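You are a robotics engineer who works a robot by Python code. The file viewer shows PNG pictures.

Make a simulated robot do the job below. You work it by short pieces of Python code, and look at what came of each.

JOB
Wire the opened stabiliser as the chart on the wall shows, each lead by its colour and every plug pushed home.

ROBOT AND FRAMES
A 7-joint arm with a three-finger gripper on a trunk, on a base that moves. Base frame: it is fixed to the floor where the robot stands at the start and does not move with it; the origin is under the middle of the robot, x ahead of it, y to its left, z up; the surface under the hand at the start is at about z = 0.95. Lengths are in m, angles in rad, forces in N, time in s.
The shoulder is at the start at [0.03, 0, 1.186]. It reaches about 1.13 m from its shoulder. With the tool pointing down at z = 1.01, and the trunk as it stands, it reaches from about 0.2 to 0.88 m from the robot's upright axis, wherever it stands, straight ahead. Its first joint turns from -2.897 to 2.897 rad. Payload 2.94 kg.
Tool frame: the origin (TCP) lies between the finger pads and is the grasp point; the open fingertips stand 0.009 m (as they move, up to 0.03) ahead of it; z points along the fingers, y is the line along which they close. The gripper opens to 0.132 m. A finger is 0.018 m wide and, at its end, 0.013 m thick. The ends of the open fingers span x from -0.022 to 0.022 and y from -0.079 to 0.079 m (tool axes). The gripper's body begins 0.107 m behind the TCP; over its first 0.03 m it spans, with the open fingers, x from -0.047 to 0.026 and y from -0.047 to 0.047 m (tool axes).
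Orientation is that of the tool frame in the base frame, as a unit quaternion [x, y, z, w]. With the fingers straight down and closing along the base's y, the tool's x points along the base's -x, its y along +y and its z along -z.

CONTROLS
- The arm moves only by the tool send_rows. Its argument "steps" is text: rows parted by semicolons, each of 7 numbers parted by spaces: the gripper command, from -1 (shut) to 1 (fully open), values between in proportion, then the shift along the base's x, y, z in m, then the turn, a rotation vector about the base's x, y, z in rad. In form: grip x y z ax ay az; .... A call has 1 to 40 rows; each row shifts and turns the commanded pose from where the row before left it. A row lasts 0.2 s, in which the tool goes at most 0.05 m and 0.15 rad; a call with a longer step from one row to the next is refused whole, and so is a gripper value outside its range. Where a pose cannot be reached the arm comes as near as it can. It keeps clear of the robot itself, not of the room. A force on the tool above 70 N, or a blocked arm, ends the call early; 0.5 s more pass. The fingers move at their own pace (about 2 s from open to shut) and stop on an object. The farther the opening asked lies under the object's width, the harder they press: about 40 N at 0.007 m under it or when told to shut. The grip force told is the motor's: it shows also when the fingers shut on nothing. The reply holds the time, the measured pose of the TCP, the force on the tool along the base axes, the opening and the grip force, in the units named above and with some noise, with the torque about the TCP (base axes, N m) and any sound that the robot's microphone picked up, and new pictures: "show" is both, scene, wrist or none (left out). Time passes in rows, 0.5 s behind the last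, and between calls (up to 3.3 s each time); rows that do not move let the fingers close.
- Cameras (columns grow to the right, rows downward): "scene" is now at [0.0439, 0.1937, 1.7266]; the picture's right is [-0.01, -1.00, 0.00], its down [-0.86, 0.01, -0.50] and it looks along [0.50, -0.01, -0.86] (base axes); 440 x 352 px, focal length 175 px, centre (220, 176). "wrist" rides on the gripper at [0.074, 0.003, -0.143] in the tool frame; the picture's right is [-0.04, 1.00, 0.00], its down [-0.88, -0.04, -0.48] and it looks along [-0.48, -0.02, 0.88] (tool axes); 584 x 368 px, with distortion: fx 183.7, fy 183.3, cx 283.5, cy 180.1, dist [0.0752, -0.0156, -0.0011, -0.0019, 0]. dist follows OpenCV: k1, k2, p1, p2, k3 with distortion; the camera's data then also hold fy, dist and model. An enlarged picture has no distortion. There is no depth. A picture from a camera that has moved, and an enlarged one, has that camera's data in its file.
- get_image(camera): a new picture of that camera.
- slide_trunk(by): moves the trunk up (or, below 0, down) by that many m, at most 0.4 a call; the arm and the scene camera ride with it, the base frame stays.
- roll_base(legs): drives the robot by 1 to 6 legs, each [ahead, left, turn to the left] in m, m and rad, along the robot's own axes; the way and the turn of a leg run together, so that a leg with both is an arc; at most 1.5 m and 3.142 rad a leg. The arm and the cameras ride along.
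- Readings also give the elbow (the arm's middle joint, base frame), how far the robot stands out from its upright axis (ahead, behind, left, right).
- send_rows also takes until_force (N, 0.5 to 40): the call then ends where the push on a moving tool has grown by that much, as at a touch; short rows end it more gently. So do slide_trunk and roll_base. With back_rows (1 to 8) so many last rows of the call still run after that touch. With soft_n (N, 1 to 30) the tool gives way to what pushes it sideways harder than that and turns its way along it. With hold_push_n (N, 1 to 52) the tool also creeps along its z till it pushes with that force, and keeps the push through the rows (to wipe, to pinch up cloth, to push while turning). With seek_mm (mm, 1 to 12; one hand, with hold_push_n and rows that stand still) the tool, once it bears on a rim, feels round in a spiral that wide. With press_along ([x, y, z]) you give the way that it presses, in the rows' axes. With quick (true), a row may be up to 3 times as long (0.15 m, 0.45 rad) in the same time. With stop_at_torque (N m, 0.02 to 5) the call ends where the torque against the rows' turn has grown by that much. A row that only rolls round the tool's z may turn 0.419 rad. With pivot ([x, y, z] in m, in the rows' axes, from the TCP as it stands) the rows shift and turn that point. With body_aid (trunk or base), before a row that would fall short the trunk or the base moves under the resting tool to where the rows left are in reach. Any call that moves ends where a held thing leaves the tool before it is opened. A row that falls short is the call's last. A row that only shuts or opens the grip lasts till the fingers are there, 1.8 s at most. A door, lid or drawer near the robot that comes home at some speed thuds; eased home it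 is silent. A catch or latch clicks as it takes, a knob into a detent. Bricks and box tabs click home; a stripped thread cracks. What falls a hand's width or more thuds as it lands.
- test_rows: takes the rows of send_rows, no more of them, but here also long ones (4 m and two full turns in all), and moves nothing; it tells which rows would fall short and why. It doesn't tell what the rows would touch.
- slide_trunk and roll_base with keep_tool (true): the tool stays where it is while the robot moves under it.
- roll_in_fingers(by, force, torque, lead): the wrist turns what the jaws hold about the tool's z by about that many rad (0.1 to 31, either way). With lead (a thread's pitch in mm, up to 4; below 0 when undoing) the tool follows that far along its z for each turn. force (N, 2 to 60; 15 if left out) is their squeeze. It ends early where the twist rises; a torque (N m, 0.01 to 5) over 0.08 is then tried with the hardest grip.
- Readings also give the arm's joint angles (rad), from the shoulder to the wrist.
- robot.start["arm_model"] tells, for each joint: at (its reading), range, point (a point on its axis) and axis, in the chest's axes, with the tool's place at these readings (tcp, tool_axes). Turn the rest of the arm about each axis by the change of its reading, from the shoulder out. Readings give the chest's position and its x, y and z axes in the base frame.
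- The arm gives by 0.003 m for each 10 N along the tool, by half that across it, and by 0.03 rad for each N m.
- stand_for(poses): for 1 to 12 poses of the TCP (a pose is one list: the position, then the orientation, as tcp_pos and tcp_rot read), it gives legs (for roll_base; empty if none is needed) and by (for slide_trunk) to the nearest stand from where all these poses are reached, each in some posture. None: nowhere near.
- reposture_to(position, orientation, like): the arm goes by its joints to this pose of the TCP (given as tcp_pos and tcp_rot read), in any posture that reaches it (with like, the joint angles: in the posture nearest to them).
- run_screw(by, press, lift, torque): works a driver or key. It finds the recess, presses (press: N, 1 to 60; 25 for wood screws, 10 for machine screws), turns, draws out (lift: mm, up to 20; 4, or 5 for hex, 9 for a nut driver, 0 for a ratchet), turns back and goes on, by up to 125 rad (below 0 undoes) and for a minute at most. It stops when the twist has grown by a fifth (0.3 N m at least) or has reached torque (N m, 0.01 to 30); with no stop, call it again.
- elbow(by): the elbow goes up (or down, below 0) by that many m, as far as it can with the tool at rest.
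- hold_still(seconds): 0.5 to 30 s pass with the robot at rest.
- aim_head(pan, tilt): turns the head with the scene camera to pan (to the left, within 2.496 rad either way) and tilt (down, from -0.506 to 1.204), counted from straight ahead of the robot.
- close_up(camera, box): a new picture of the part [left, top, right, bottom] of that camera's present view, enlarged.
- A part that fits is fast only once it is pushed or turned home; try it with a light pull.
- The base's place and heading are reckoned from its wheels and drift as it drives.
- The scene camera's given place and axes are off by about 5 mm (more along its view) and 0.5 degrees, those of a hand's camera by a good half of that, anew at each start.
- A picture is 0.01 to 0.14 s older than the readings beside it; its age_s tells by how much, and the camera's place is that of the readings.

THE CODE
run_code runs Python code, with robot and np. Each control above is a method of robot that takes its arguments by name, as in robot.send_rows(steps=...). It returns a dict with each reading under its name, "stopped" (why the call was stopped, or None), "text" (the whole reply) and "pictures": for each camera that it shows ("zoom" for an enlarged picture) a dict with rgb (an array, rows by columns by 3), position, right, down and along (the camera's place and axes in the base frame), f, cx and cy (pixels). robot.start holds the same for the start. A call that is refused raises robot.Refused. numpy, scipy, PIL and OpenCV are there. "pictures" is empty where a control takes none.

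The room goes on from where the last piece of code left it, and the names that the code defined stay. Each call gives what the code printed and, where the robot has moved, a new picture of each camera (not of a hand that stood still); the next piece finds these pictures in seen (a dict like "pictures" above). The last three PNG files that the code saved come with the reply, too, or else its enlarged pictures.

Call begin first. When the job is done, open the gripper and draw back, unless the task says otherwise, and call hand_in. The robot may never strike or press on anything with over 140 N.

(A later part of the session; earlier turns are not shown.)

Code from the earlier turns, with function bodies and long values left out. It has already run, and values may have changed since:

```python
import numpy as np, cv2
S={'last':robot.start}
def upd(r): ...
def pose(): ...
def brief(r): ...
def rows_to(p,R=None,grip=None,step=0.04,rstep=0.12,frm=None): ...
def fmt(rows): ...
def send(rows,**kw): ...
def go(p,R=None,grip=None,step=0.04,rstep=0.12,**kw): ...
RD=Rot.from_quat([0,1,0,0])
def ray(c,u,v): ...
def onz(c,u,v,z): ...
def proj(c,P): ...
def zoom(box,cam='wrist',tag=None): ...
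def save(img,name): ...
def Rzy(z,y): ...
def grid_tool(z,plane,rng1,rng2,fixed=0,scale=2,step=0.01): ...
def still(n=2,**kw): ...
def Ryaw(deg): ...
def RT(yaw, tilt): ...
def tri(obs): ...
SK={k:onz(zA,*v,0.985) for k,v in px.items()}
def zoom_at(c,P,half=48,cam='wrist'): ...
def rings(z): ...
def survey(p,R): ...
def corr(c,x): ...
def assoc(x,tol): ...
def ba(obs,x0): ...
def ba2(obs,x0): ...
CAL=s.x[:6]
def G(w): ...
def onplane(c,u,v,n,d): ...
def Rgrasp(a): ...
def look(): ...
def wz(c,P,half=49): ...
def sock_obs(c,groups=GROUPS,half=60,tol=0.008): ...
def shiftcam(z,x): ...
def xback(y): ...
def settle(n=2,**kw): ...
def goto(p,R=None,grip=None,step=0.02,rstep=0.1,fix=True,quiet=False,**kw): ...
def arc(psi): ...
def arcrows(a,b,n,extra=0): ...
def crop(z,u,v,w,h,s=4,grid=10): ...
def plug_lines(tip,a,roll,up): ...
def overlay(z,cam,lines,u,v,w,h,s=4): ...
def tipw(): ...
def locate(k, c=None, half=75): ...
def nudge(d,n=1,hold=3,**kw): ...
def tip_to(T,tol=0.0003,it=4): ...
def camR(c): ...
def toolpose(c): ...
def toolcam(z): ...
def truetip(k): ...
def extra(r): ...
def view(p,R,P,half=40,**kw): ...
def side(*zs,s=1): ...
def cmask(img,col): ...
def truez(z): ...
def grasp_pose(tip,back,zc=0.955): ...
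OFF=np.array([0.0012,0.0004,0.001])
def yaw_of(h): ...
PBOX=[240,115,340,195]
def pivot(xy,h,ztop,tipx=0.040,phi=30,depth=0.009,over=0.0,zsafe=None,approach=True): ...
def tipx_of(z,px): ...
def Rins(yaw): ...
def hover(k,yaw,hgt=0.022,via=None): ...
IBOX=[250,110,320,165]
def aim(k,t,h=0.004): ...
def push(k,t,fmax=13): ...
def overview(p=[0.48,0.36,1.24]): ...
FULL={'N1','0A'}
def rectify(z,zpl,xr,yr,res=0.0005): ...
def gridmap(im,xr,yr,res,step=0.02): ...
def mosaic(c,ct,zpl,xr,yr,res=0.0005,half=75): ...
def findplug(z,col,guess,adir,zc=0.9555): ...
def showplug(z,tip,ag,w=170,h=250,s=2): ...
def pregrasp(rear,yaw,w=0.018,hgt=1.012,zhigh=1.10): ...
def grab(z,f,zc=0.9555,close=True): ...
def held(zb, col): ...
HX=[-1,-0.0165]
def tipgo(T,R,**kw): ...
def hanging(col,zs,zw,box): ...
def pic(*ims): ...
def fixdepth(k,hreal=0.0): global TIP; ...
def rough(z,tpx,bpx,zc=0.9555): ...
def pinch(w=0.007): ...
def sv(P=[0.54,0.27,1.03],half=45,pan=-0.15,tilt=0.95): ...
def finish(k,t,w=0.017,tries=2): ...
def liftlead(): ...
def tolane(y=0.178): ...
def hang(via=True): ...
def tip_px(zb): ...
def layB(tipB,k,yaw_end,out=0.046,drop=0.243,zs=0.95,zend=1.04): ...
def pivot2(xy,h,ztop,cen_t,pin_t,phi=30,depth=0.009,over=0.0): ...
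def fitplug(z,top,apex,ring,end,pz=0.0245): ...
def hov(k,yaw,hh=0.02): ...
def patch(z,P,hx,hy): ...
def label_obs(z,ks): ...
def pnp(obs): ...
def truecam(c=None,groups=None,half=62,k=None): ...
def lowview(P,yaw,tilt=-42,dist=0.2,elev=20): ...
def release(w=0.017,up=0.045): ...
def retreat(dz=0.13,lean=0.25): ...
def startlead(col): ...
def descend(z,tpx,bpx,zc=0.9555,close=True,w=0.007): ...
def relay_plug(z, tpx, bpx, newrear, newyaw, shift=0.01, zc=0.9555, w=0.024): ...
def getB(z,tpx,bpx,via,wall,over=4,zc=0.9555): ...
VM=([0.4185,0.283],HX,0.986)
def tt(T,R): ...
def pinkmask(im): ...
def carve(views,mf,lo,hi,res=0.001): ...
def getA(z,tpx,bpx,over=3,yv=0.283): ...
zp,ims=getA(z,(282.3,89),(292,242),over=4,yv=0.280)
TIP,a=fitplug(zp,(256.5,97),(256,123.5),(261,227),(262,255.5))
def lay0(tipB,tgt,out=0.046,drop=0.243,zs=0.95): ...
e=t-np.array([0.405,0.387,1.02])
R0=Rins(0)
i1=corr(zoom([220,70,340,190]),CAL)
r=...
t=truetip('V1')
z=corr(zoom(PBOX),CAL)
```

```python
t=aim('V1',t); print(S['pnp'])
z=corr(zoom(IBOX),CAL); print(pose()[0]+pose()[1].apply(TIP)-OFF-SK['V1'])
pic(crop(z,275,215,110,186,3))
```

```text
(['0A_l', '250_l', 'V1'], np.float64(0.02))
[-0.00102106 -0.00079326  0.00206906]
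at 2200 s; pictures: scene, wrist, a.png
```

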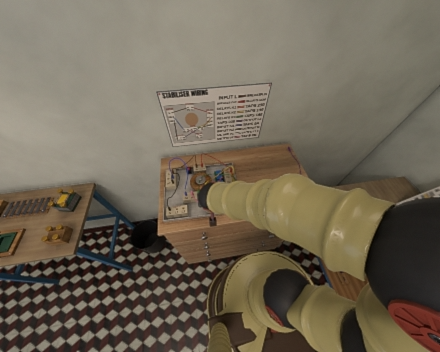

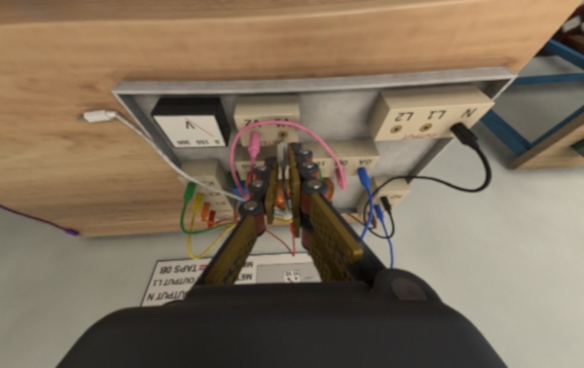

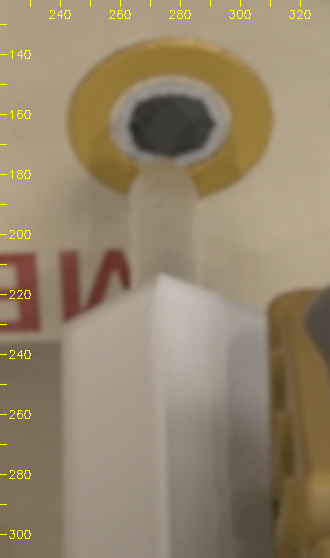

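```python
pc,Rc=toolpose(z); s=onz(z,277,161.7,0.99); tp=pc+Rc.apply(TIP); print('tip-socket',((tp-s)*1000).round(2))
ok,zs=push('V1',t)
pic(*[crop(q,275,215,110,186,2) for q in zs])
```

```text
tip-socket [-1.04 -0.61  5.05]
  depth 3.4 [0.39, -0.58, 2.91] None
  depth 7.6 [2.37, -0.98, 1.71] []
  depth 8.5 [2.37, -1.84, 8.54] []
  depth 10.6 [1.34, 0.14, 8.15] []
  depth 13.2 [0.89, 0.83, 8.57] ['heard: snap']
  depth 13.2 [0.16, 0.14, 11.61] []
  depth 13.3 [-0.44, -0.74, 16.39] []
at 2210 s; pictures: scene, wrist, a.png
```

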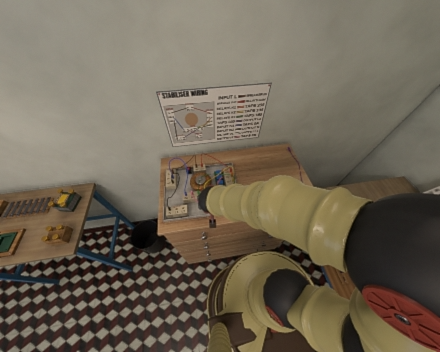

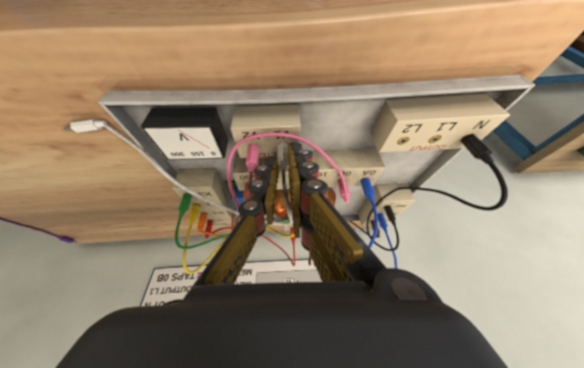

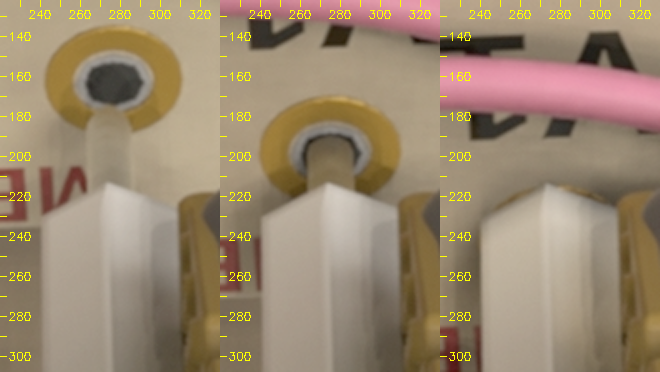

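```python
z=release(0.016); FULL.add('V1')
ok=retreat(0.13,0.2)
i1=corr(zoom([120,20,440,260]),CAL)
if ok:
    goto([0.37,0.27,1.24],RT(45,-10),fix=False,quiet=True,step=0.02)
    vb=view([0.39,0.16,1.18],RT(90,0),[0.39,0.19,0.96],50)
    z1=sv([0.41,0.28,1.0],35)
    pic(i1['rgb'],vb['rgb'],z1['rgb'])
else: pic(i1['rgb'])
```

```text
release None [0.3755, 0.3812, 1.0746] [-0.5, -0.8, 0.2] []
retreat None [0.3492, 0.3812, 1.2026] []
at 2229 s; pictures: scene, wrist, a.png
```

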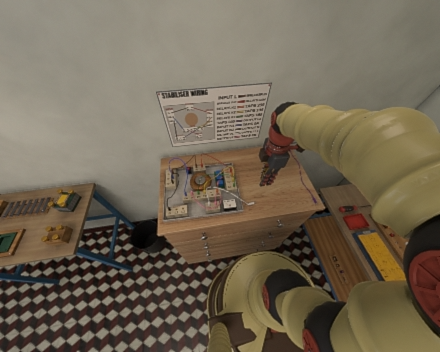

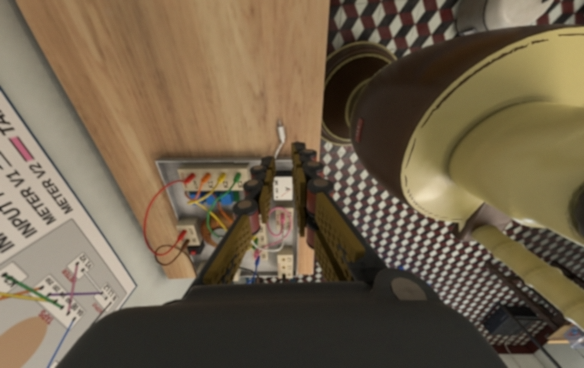

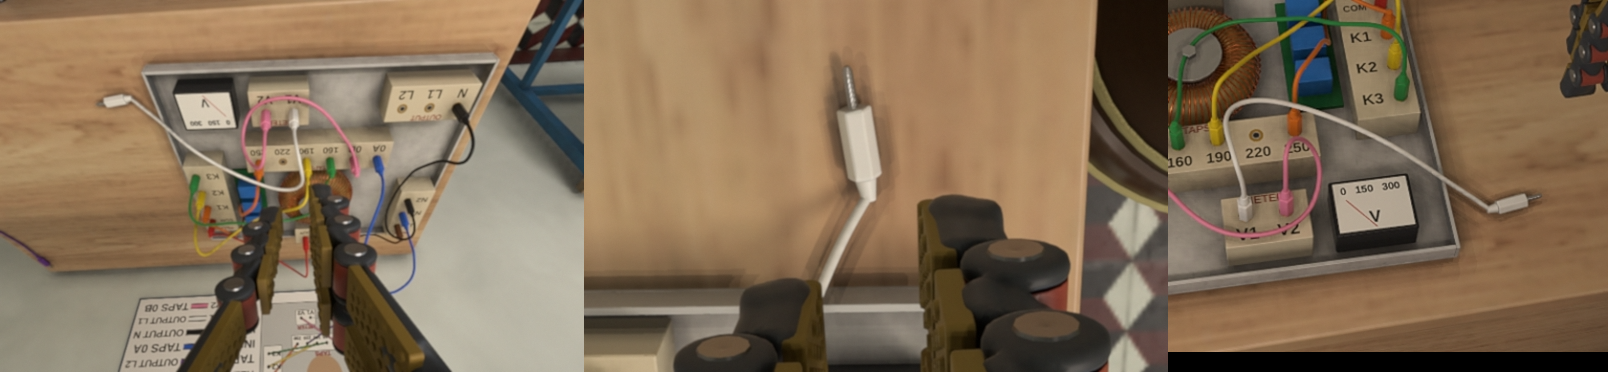

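```python
rear,yw,ag=rough(vb,(263.5,65),(284,199)); print(rear)
z=pregrasp(rear,yw,0.019,hgt=1.014,zhigh=1.12)
pic(crop(z,285,190,200,260,2))
```

```text
tip [0.3976 0.1511 0.9555] len 0.0452 yaw 96.5
[0.39330825 0.18883888 0.9555    ]
at 2234 s; pictures: scene, wrist, a.png
```

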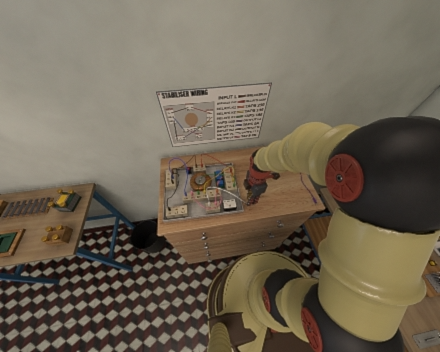

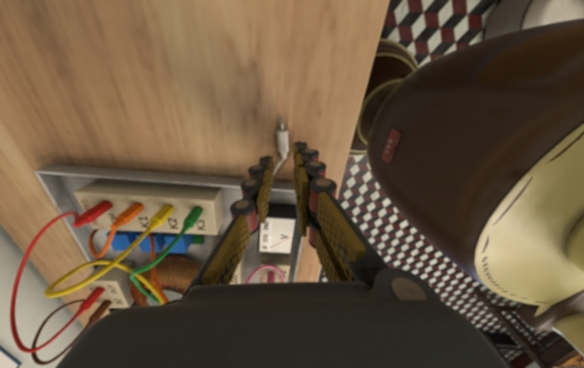

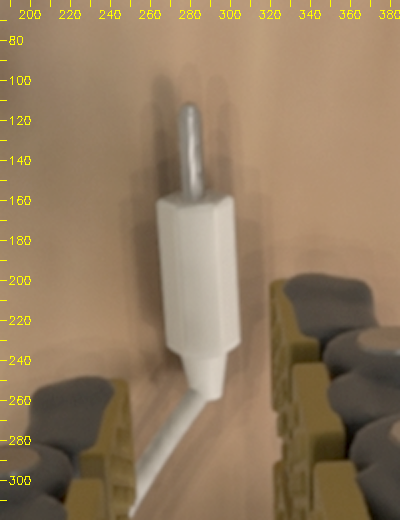

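```python
VM2=([0.4185,0.280],VM[1],VM[2])
via=[([0.393,0.19,1.03],RT(yw,0)),([0.40,0.21,1.07],RT(45,-10)),([0.42,0.265,1.07],RT(0,-25))]
zp,ims=getB(z,(280,111),(288.5,259),via,VM2,over=4); pic(*ims,sv([0.43,0.32,1.02],40)['rgb'])
```

```text
len 0.0458 d [-0.0006  0.0007 -0.0348] rv [ 0.002 -0.003  0.017]
touch True [0.3913, 0.1911, 0.9793] 0.9796
t 2243.0 pos [0.3922, 0.1912, 0.9993] rot [0.751, -0.66, -0.002, 0.0] F [-0.9, 0.0, 1.0] T [-0.02, -0.02, 0.0] w 0.0118 ff 21.0 stop None
tip row 86 0.04171646138614564 0.0118
end of arc [1.85, -0.11, -0.07] 0.0099 16.7
t 2261.0 pos [0.4151, 0.2786, 1.0689] rot [-0.007, 0.966, 0.003, 0.26] F [0.5, 0.9, -1.0] T [-0.02, 0.01, 0.01] w 0.0099 ff 17.0 stop None
at 2262 s; pictures: scene, wrist, a.png
```

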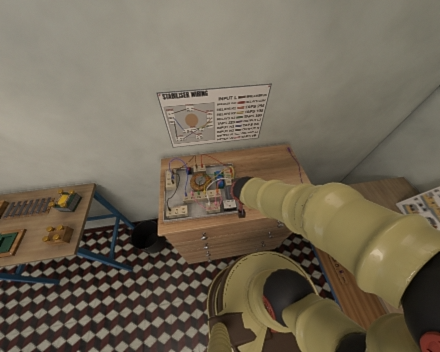

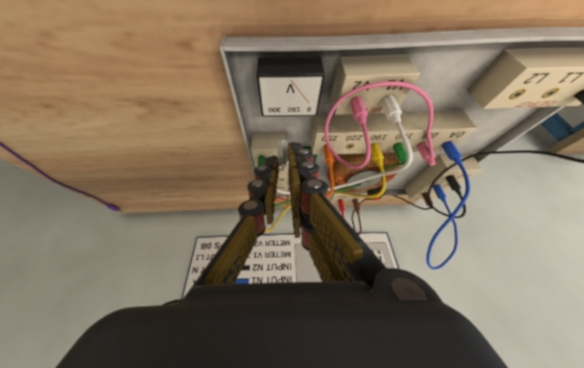

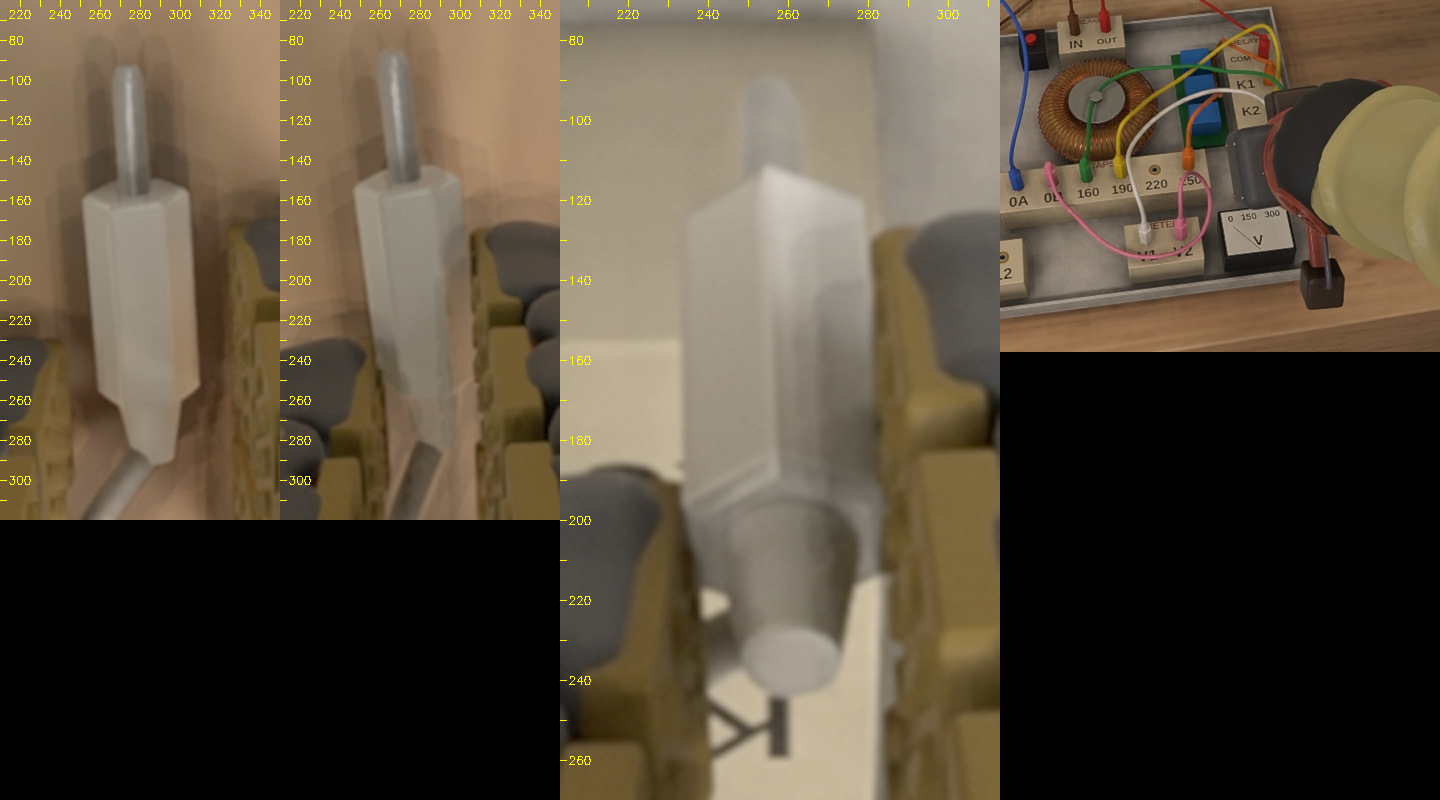

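```python
TIP,a=fitplug(zp,(256,88.5),(254.5,111),(260,209),(260.7,235.5))
for T in ([0.42,0.265,1.10],[0.39,0.28,1.18],[0.30,0.36,1.18],[0.26,0.40,1.10]):
    r=tipgo(T,Rins(0),step=0.008,until_force=2.5); print(r['stopped'],r['tcp_pos'])
    if r['stopped']: break
z2=corr(zoom([120,60,480,330]),CAL)
pic(z2['rgb'],sv([0.37,0.37,1.05],50)['rgb'])
```

```text
pinch [ 8.9 -0.9 24.6] alpha [22.1 -0.9] tip [21.7 -1.4 56.1] res 0.9
None [0.4187, 0.2683, 1.163]
None [0.3903, 0.2797, 1.2401]
None [0.3025, 0.3603, 1.2398]
None [0.2591, 0.4012, 1.1642]
at 2283 s; pictures: scene, wrist, a.png
```

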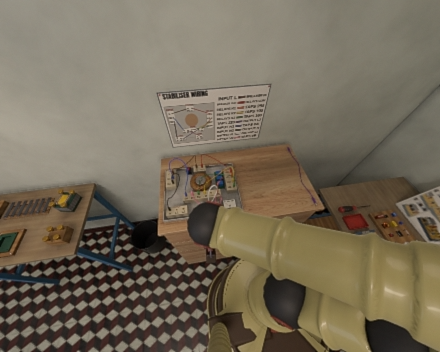

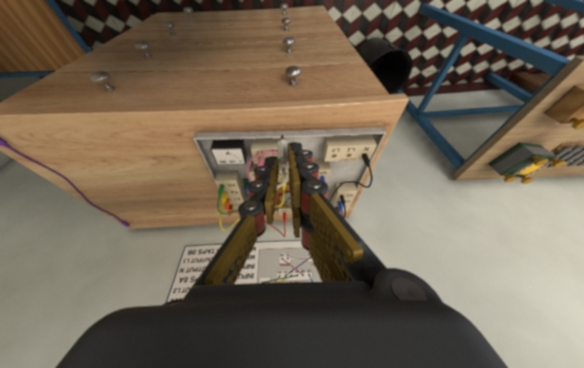

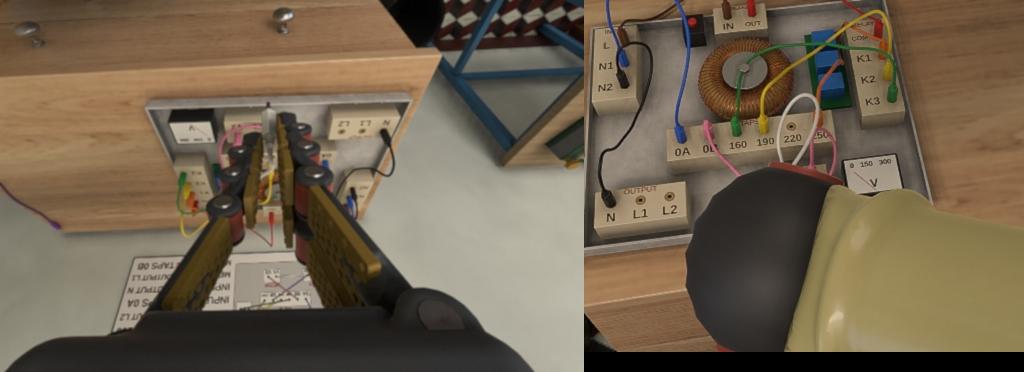

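```python
print(tt([0.22,0.43,1.02],Rins(0)))
for T in ([0.22,0.42,1.02],[0.25,0.52,1.01],[0.32,0.535,1.005]):
    r=tipgo(T,Rins(0),step=0.008,until_force=2.0); print(r['stopped'],r['tcp_pos'])
    if r['stopped']: break
z2=corr(zoom([120,60,480,330]),CAL)
pic(z2['rgb'],sv([0.37,0.42,1.02],50)['rgb'])
```

```text
every row is in reach
None [0.2214, 0.4203, 1.0815]
None [0.2495, 0.5222, 1.072]
None [0.3213, 0.5357, 1.0662]
at 2298 s; pictures: scene, wrist, a.png
```

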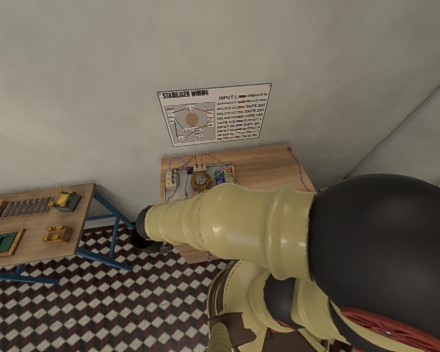

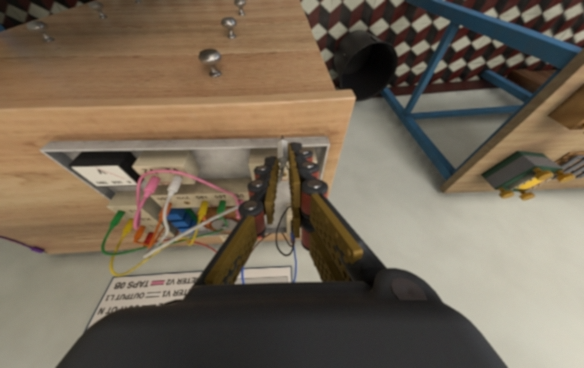

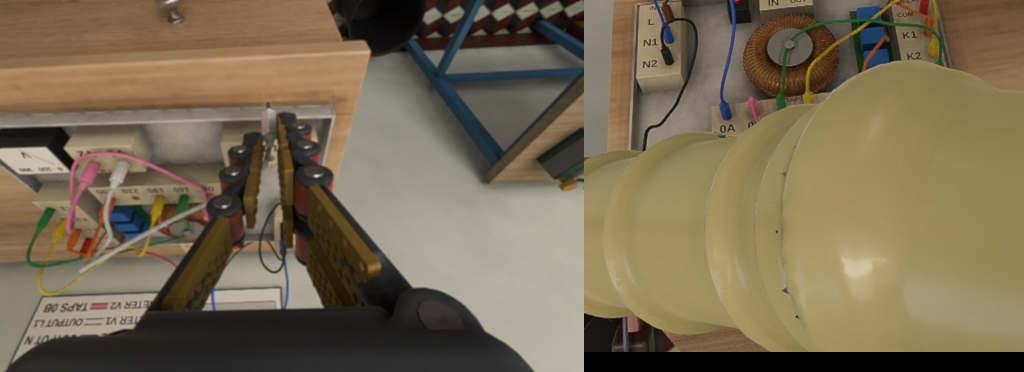

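```python
r=tipgo([0.37,0.532,1.008],Rins(0),step=0.006,until_force=2.5); print(r['stopped'])
t,ims=hov('L1',0); print(t,S['pnp']); ims.append(corr(zoom([60,40,400,300]),CAL)['rgb']); pic(*ims)
```

```text
None
  true tip 7 [-1.03 -1.56 20.27] axis [-0.006  0.003 -1.   ]
[0.40168532 0.52928953 1.01027015] (['0A_l', '160_l', 'L1', 'L1_l', 'L2', 'L2_l', 'N_l'], np.float64(0.046))
at 2304 s; pictures: scene, wrist, a.png
```

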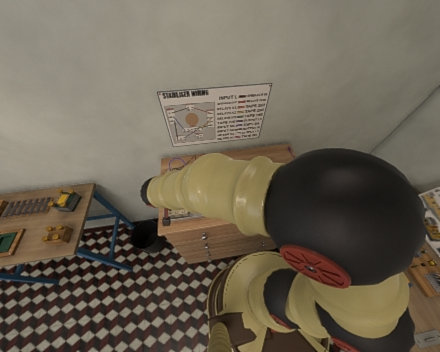

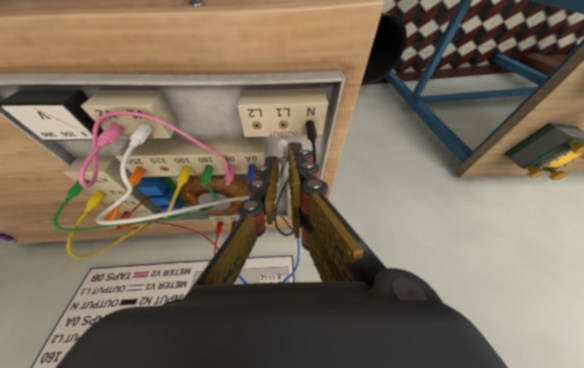

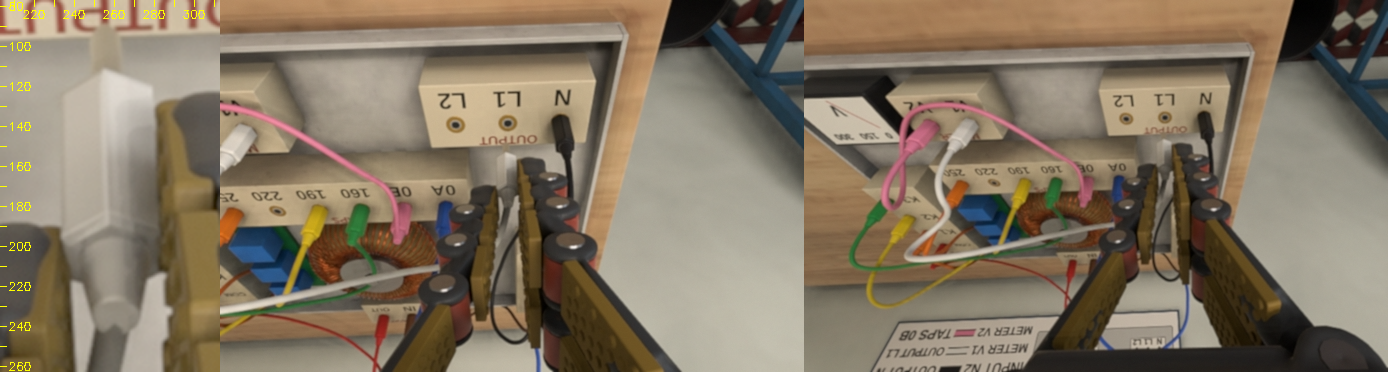

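```python
ok,ims=finish('L1',t,w=0.015); ims.append(corr(zoom([120,40,400,280]),CAL)['rgb']); pic(*ims)
```

```text
true tip 6 [ 0.22 -0.07  5.06] axis [-0.005  0.004 -1.   ]
  depth 5.7 [0.44, -1.29, 2.8] None
  depth 5.8 [0.15, -1.55, 5.27] []
  depth 9.7 [-0.05, -0.68, 7.51] []
  depth 12.3 [-1.87, -1.27, 8.56] ['heard: snap']
  depth 12.4 [-2.74, -2.19, 11.55] []
  depth 12.5 [-0.63, -3.56, 16.29] []
HOME
release None [0.3875, 0.5319, 1.0789] [-0.6, -0.5, 0.3] []
at 2322 s; pictures: scene, wrist, a.png
```

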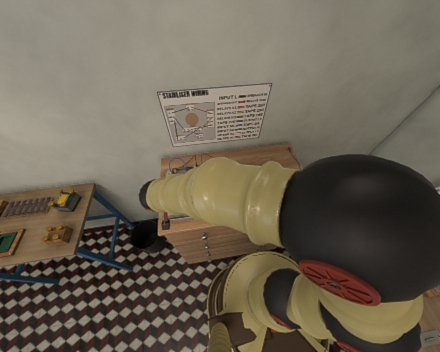

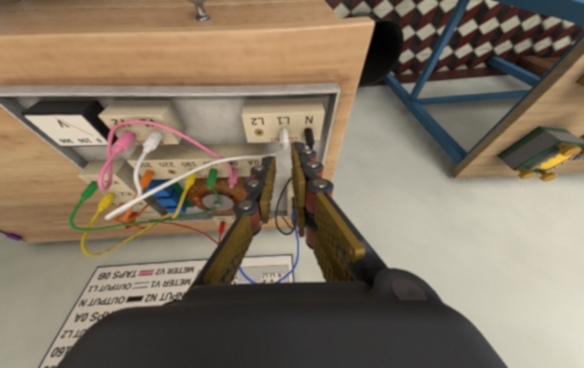

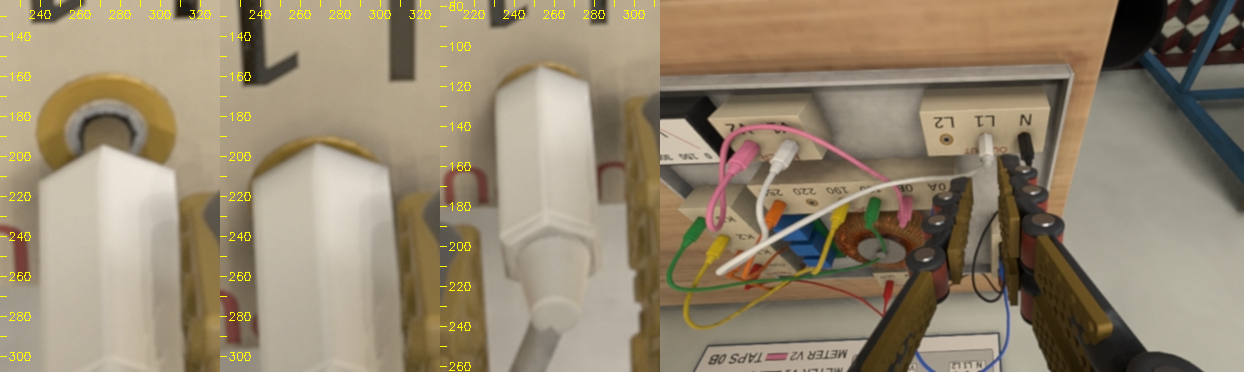

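```python
ok=retreat(0.13,0.2)
za=corr(zoom([120,20,340,200]),CAL)
if ok:
    vb=view([0.40,0.28,1.24],RT(0,-10),[0.41,0.43,1.04],70)
    z1=sv([0.42,0.43,1.03],35)
    pic(za['rgb'],vb['rgb'],z1['rgb'])
```

```text
retreat None [0.3604, 0.5307, 1.209] []
at 2333 s; pictures: scene, wrist, a.png
```

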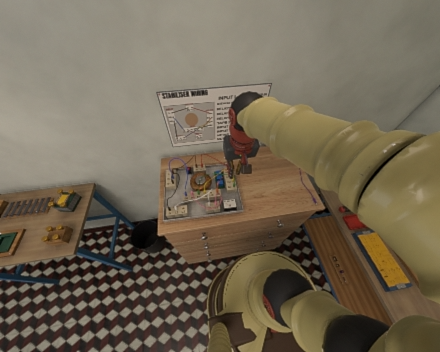

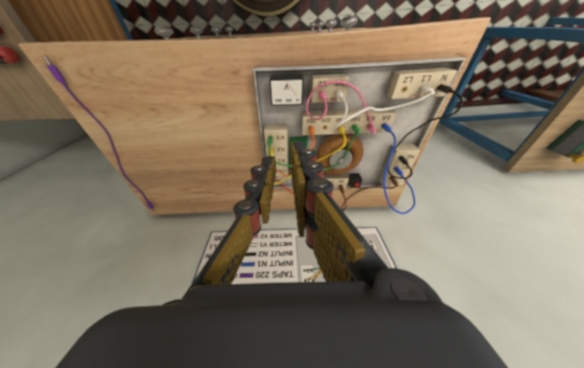

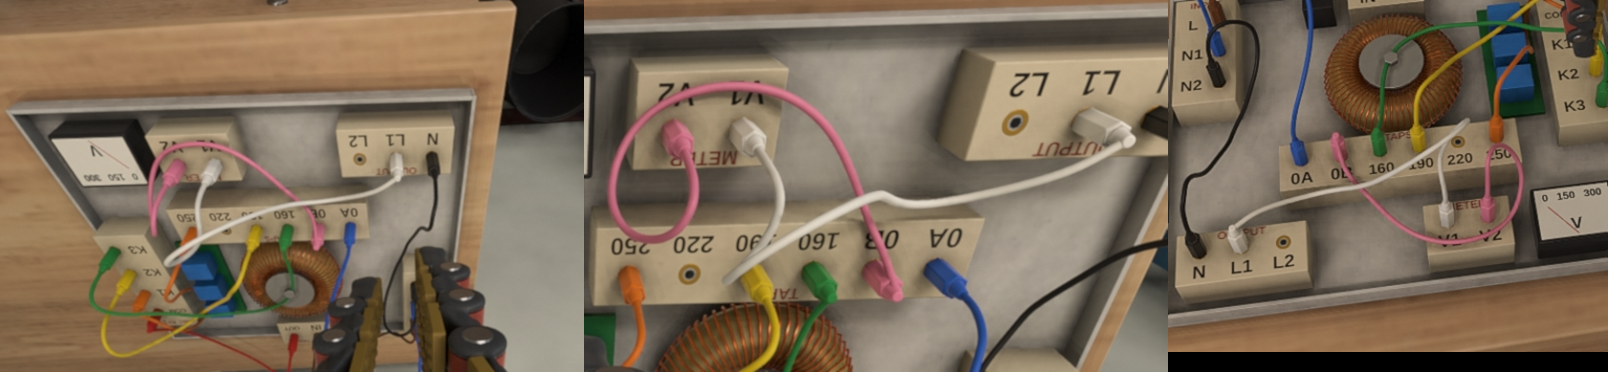

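```python
for o in ([(za,(170,262)),(vb,(141,280)),(z1,(299,121))],[(za,(397,176)),(vb,(544,140)),(z1,(68,226))],[(za,(152,236)),(vb,(70,240)),(z1,(335,146))]):
    print(tri(o).round(3), [tri([o[i],o[j]]).round(3) for i,j in ((0,1),(0,2),(1,2))])
# white span: match points of vb against za
def match(v1,q,v2,pts):
    pts=np.array(pts,float); best=[]
    for zz in np.arange(0.96,1.16,0.001):
        P=onz(v1,*q,zz); u=np.array(proj(v2,[P]))[0][:2]
        dm=min(np.linalg.norm(u-(pts[i]+np.clip(np.dot(u-pts[i],pts[i+1]-pts[i])/np.dot(pts[i+1]-pts[i],pts[i+1]-pts[i]),0,1)*(pts[i+1]-pts[i]))) for i in range(len(pts)-1))
        best.append((dm,zz,P))
    best.sort(key=lambda x:x[0]); return round(best[0][0],1),best[0][2].round(3)
wp=[(68,226),(90,208),(130,197),(170,192),(205,186),(235,168),(265,146),(299,121)]
for q in [(180,250),(230,222),(270,203),(300,196),(340,202),(400,193),(460,175),(500,160)]:
    print(q,match(vb,q,z1,wp))
```

```text
[0.428 0.364 1.081] [array([0.43 , 0.362, 1.08 ]), array([0.421, 0.369, 1.091]), array([0.44 , 0.368, 1.058])]
[0.403 0.535 1.021] [array([0.402, 0.533, 1.023]), array([0.384, 0.532, 1.055]), array([0.406, 0.541, 1.012])]
[0.423 0.341 1.051] [array([0.425, 0.339, 1.051]), array([0.417, 0.346, 1.06 ]), array([0.435, 0.343, 1.026])]
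(180, 250) (np.float64(1.5), array([0.468, 0.412, 0.96 ]))
(230, 222) (np.float64(1.7), array([0.437, 0.418, 1.007]))
(270, 203) (np.float64(0.5), array([0.414, 0.417, 1.049]))
(300, 196) (np.float64(0.0), array([0.38 , 0.386, 1.144]))
(340, 202) (np.float64(0.1), array([0.438, 0.476, 0.984]))
(400, 193) (np.float64(0.0), array([0.429, 0.494, 1.001]))
(460, 175) (np.float64(0.0), array([0.414, 0.501, 1.027]))
(500, 160) (np.float64(0.1), array([0.402, 0.501, 1.048]))
at 2333 s; pictures: none, as the robot has not moved
```

```python
z,f=startlead('purple'); print(f)
pic(crop(z,285,190,200,260,2))
```

```text
body [ 0.3616 -0.1363] len 24.9 wid 10.3 yaw -1.8
(array([ 0.33529463, -0.13550325,  0.9555    ]), array([-0.99952032,  0.0309698 ,  0.        ]), np.float64(0.0248834105197112), np.float64(0.010255498373432776))
at 2343 s; pictures: scene, wrist, a.png
```

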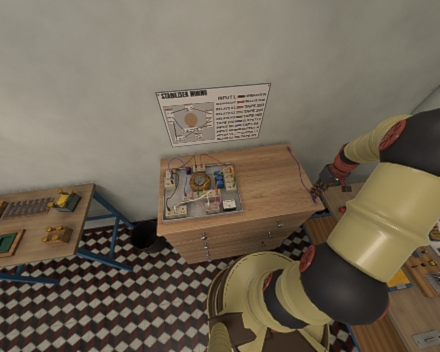

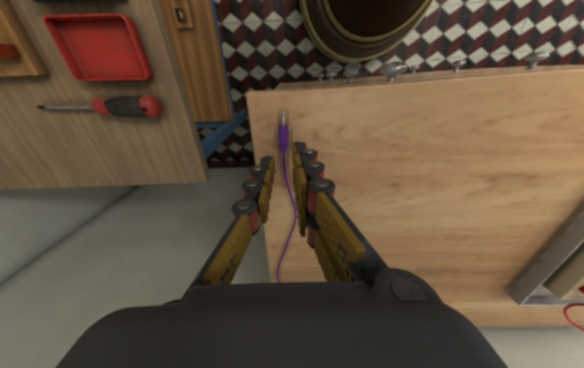

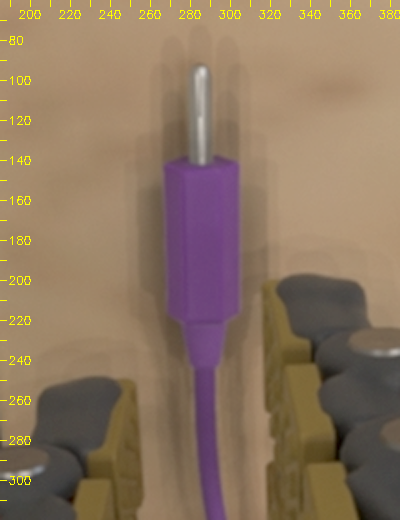

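```python
def liftlead():
    p,R=pose(); y=p[1]
    for q in ([0.40,y+0.005,1.07],[0.47,y+0.02,1.17],[0.58,y+0.035,1.27],[0.61,y+0.04,1.33],[0.61,y+0.04,1.385]):
        goto(q,RD,step=0.012,fix=False,quiet=True)
zp,ims=getA(z,(285.5,91),(287.5,243),over=6,yv=0.280); pic(*ims)
```

```text
len 0.0455 d [-0.0046  0.0004 -0.0331] rv [ 0.002  0.003 -0.025]
touch True [0.373, -0.136, 0.9785] 0.9783
t 2351.0 pos [0.374, -0.137, 1.0] rot [0.017, 1.0, 0.0, -0.001] F [0.7, -0.3, -0.2] T [-0.02, -0.04, 0.0] w 0.0117 ff 20.6 stop None
tip row 101 0.038668636559875486 0.0117
end of arc [4.44, 0.56, -0.3] 0.0097 17.6
t 2395.9 pos [0.4135, 0.282, 1.0658] rot [-0.009, 0.966, 0.002, 0.258] F [-0.3, 0.4, -0.4] T [-0.01, 0.0, -0.02] w 0.0097 ff 16.6 stop None
at 2396 s; pictures: scene, wrist, a.png
```

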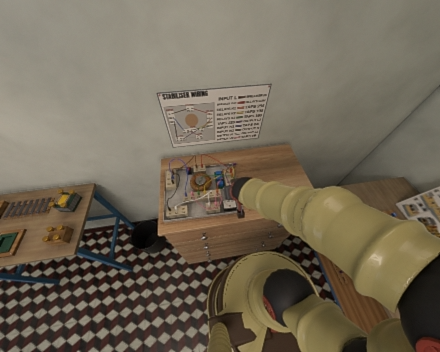

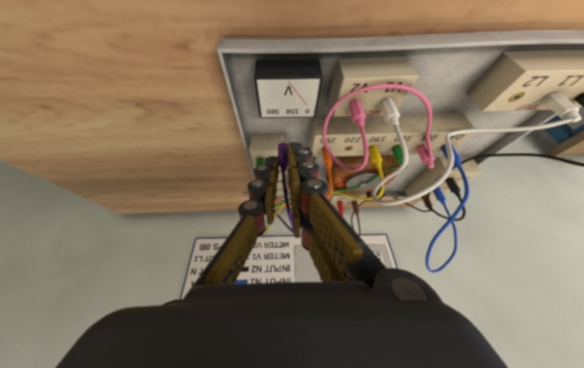

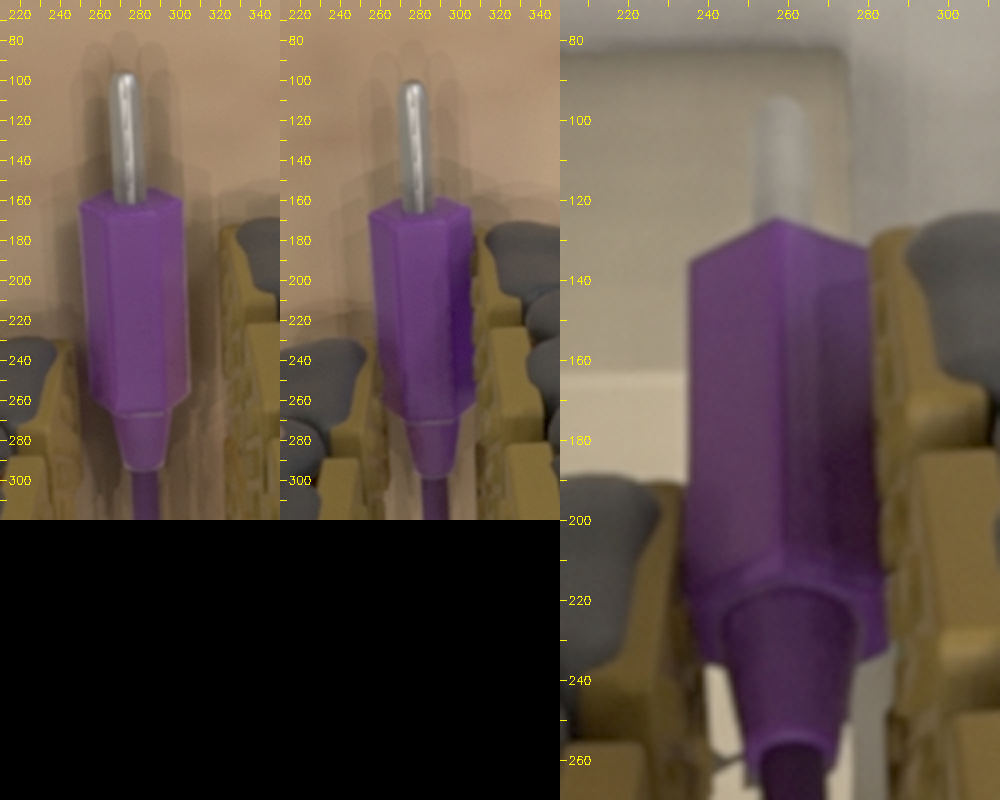

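```python
TIP,a=fitplug(zp,(258.5,93.5),(257.5,124),(260.5,230.5),(261,261))
```

```text
pinch [ 4.5 -0.9 24.5] alpha [29.4  0.1] tip [21.2 -0.8 54.1] res 0.7
at 2396 s; pictures: none, as the robot has not moved
```

```python
c=TIP-0.0016*a
zp=pivot2([0.4185,0.280],HX,0.986,(c[0],c[2]),(0.0045,0.0245),phi=30,depth=0.007,over=14)
pic(crop(zp,258,180,110,200))
```

```text
end of arc [3.24, 0.49, 1.36] 0.0097 17.3
t 2407.0 pos [0.4083, 0.2801, 1.0667] rot [-0.008, 0.967, 0.004, 0.256] F [1.0, -0.2, -0.2] T [0.02, 0.01, 0.01] w 0.0097 ff 17.4 stop None
at 2407 s; pictures: scene, wrist, a.png
```

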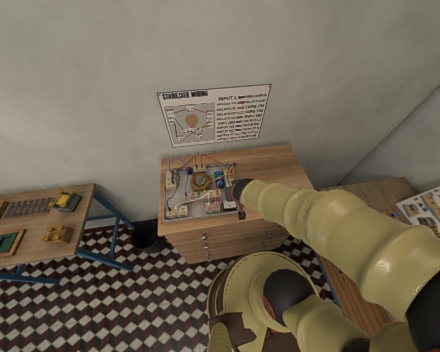

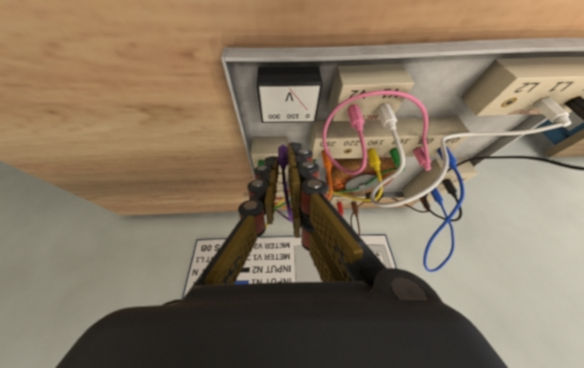

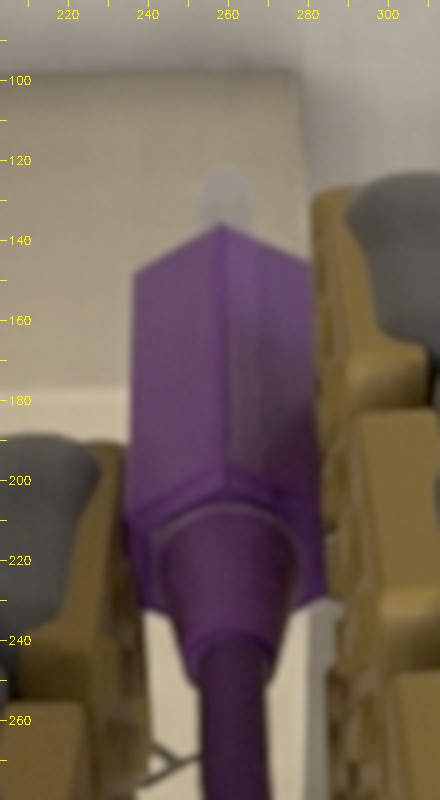

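```python
TIP,a=fitplug(zp,(259,121),(258.5,135.5),(260.5,223),(261,247))
hang()
yaw=lay0([0.415,0.140],SK['220'][:2])
tipgo([0.462,0.33,1.10],Rins(-50),step=0.008,until_force=3)
tipgo([0.47,0.362,1.07],Rins(0),step=0.008,until_force=3)
pic(crop(corr(zoom(PBOX),CAL),258,180,110,186,2),corr(zoom([120,20,400,260]),CAL)['rgb'],sv([0.44,0.28,1.02],40)['rgb'])
```

```text
pinch [ 5.3 -0.8 24.5] alpha [14.  -0.4] tip [13.5 -1.1 57.5] res 0.4
lay yaw -102.72617676419857 dist 0.23082050459281264
at 2442 s; pictures: scene, wrist, a.png
```

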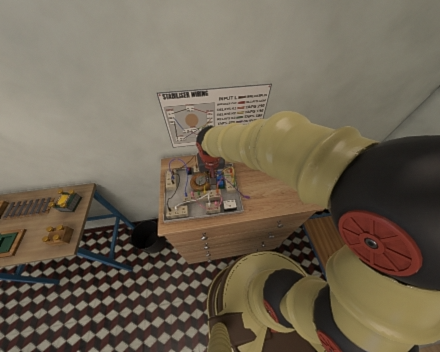

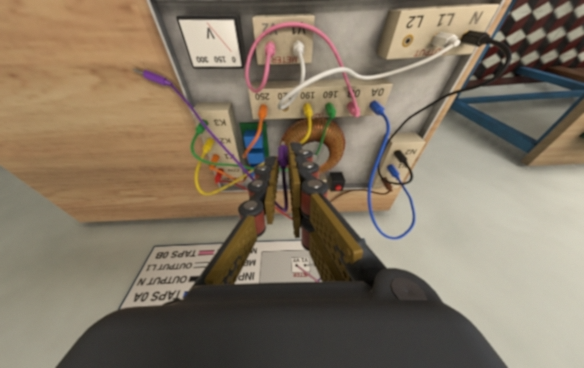

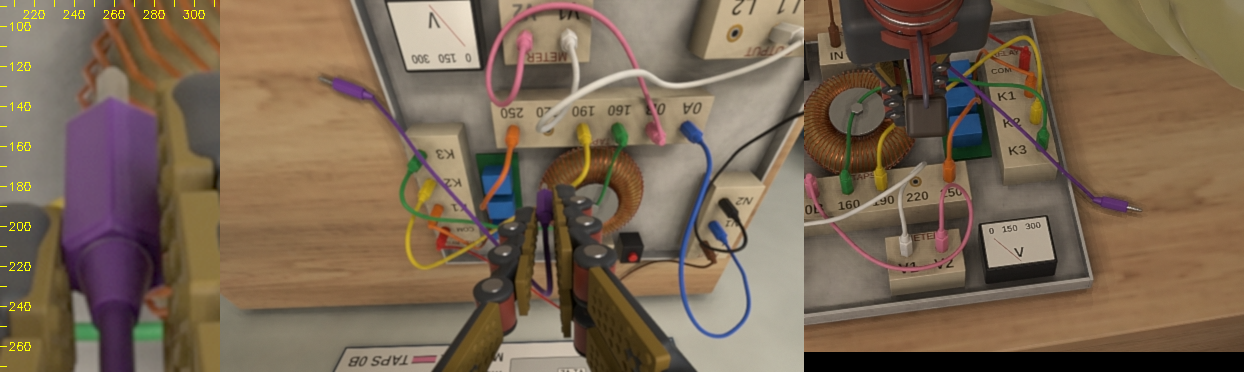

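```python
tipgo(SK['220']+[0.002,0,0.045],Rins(0),step=0.005,until_force=3)
t,ims=hov('220',0); print(t,S['pnp']); ims.append(sv([0.45,0.36,1.04],25)['rgb']); pic(*ims)
```

```text
true tip 3 [ 2.06  0.45 19.99] axis [-0.006  0.002 -1.   ]
[0.46790302 0.36560467 1.00999043] (['0A_l', '160_l', '220_l'], np.float64(0.015))
at 2448 s; pictures: scene, wrist, a.png
```

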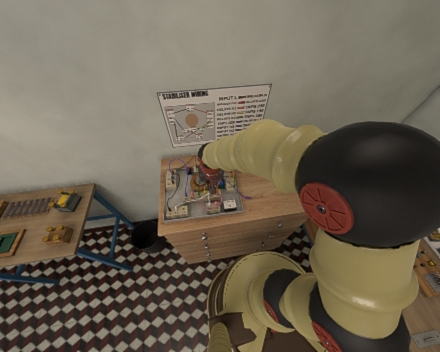

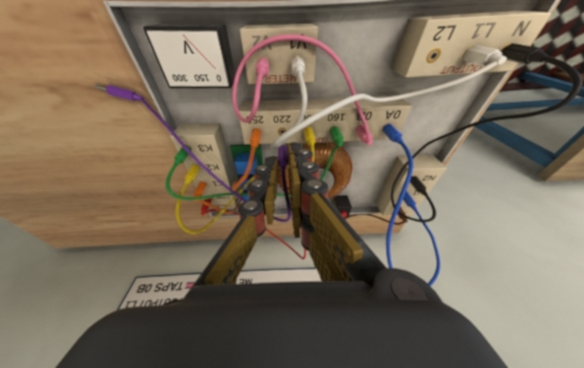

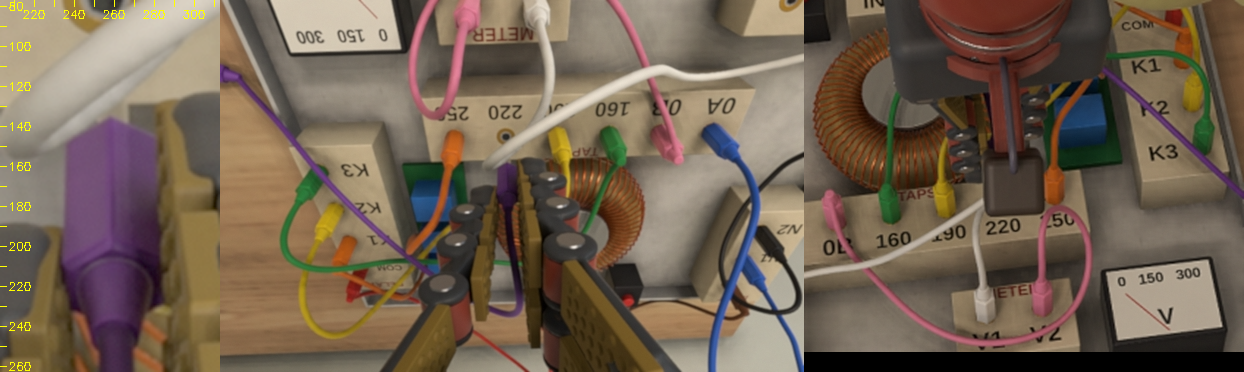

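```python
d=SK['220']+[0,0,0.006]-t; d[:2]*=0.6
nudge(d,n=4)
t=truetip('220'); print(S['pnp'])
z=corr(zoom(IBOX),CAL)
pic(crop(z,275,215,130,200,3),corr(zoom([170,60,400,250]),CAL)['rgb'])
```

```text
true tip 2 [-0.08 -0.44  5.69] axis [-0.007  0.002 -1.   ]
(['0A_l', '220_l'], np.float64(0.001))
at 2450 s; pictures: scene, wrist, a.png
```

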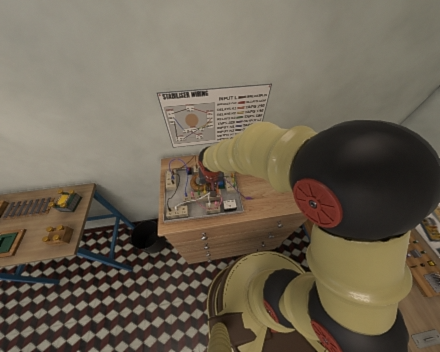

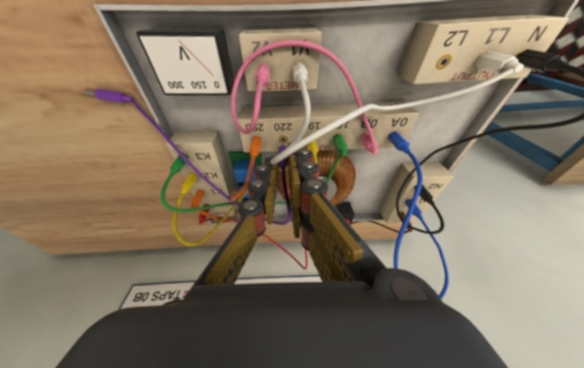

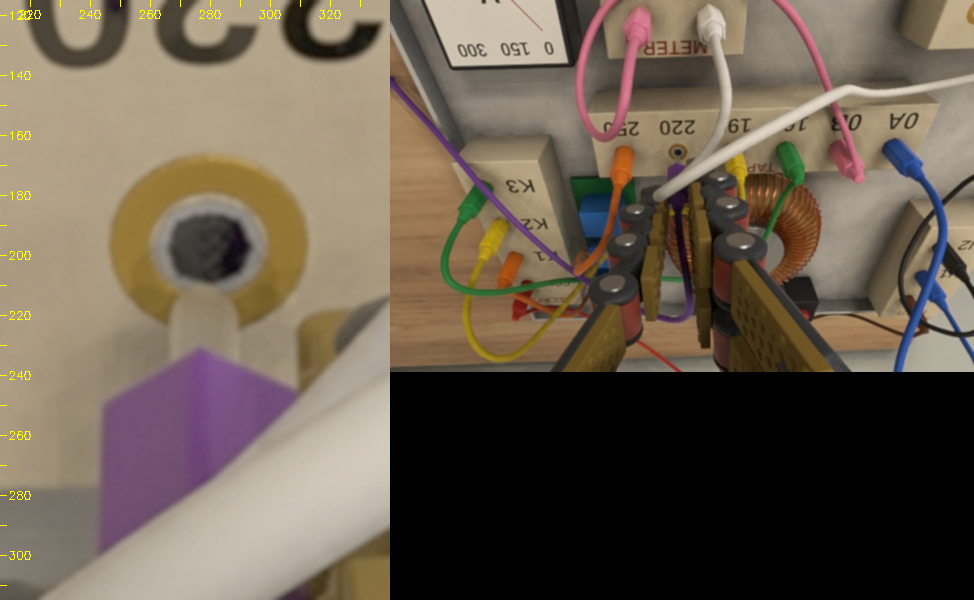

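```python
pc,Rc=toolpose(z); s=onz(z,279.7,196,0.99); tp=pc+Rc.apply(TIP); dd=tp-s; print('tip-socket',(dd*1000).round(2))
nudge([0,-dd[1]*0.8,-0.001],n=2)
t=t+[0,0,-0.001]
ok,zs=push('220',t)
pic(*[crop(q,275,225,110,186,2) for q in zs])
```

```text
tip-socket [-0.29 -0.4   6.46]
  depth 6.1 [0.18, -1.12, 2.96] None
  depth 9.7 [0.42, -1.03, 2.51] []
  depth 11.2 [1.01, -1.42, 5.58] []
  depth 12.0 [-0.56, -1.33, 8.66] []
  depth 13.6 [-0.36, -1.69, 10.44] []
  depth 16.7 [-0.54, -1.23, 8.57] ['heard: snap']
  depth 16.9 [-0.66, -1.39, 11.99] []
  depth 17.0 [-2.06, -2.32, 16.89] []
at 2463 s; pictures: scene, wrist, a.png
```

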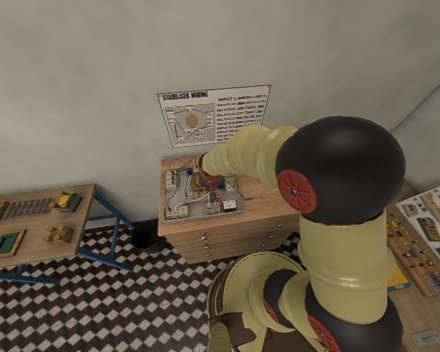

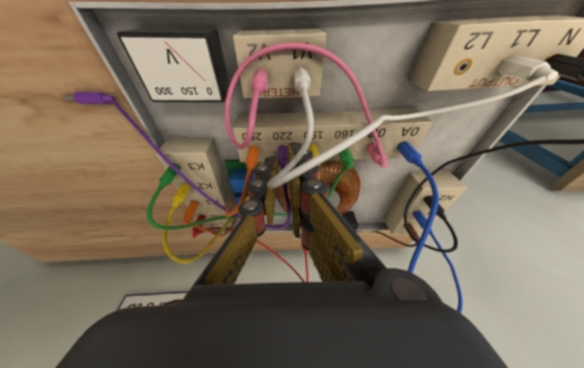

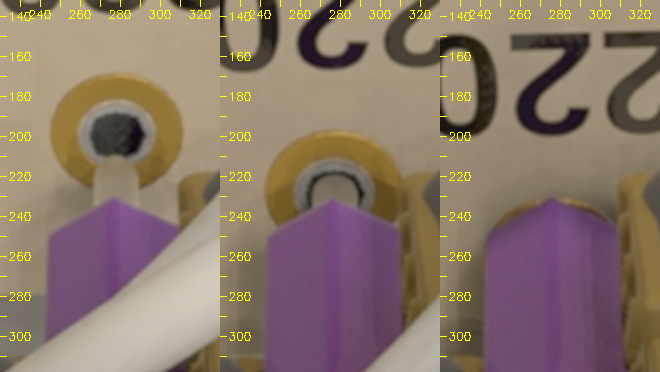

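```python
z=release(0.016); FULL.add('220')
ok=retreat(0.14,0.15)
i1=corr(zoom([120,0,440,240]),CAL)
if ok:
    goto([0.42,0.25,1.25],RT(45,-10),fix=False,quiet=True,step=0.02)
    vb=view([0.41,0.16,1.18],RT(90,0),[0.41,0.19,0.96],50)
    z1=sv([0.43,0.30,1.0],35)
    pic(i1['rgb'],vb['rgb'],z1['rgb'])
else: pic(i1['rgb'])
```

```text
release None [0.4556, 0.3659, 1.0787] [-0.1, 0.2, -0.6] []
retreat None [0.4331, 0.3667, 1.2179] []
at 2482 s; pictures: scene, wrist, a.png
```

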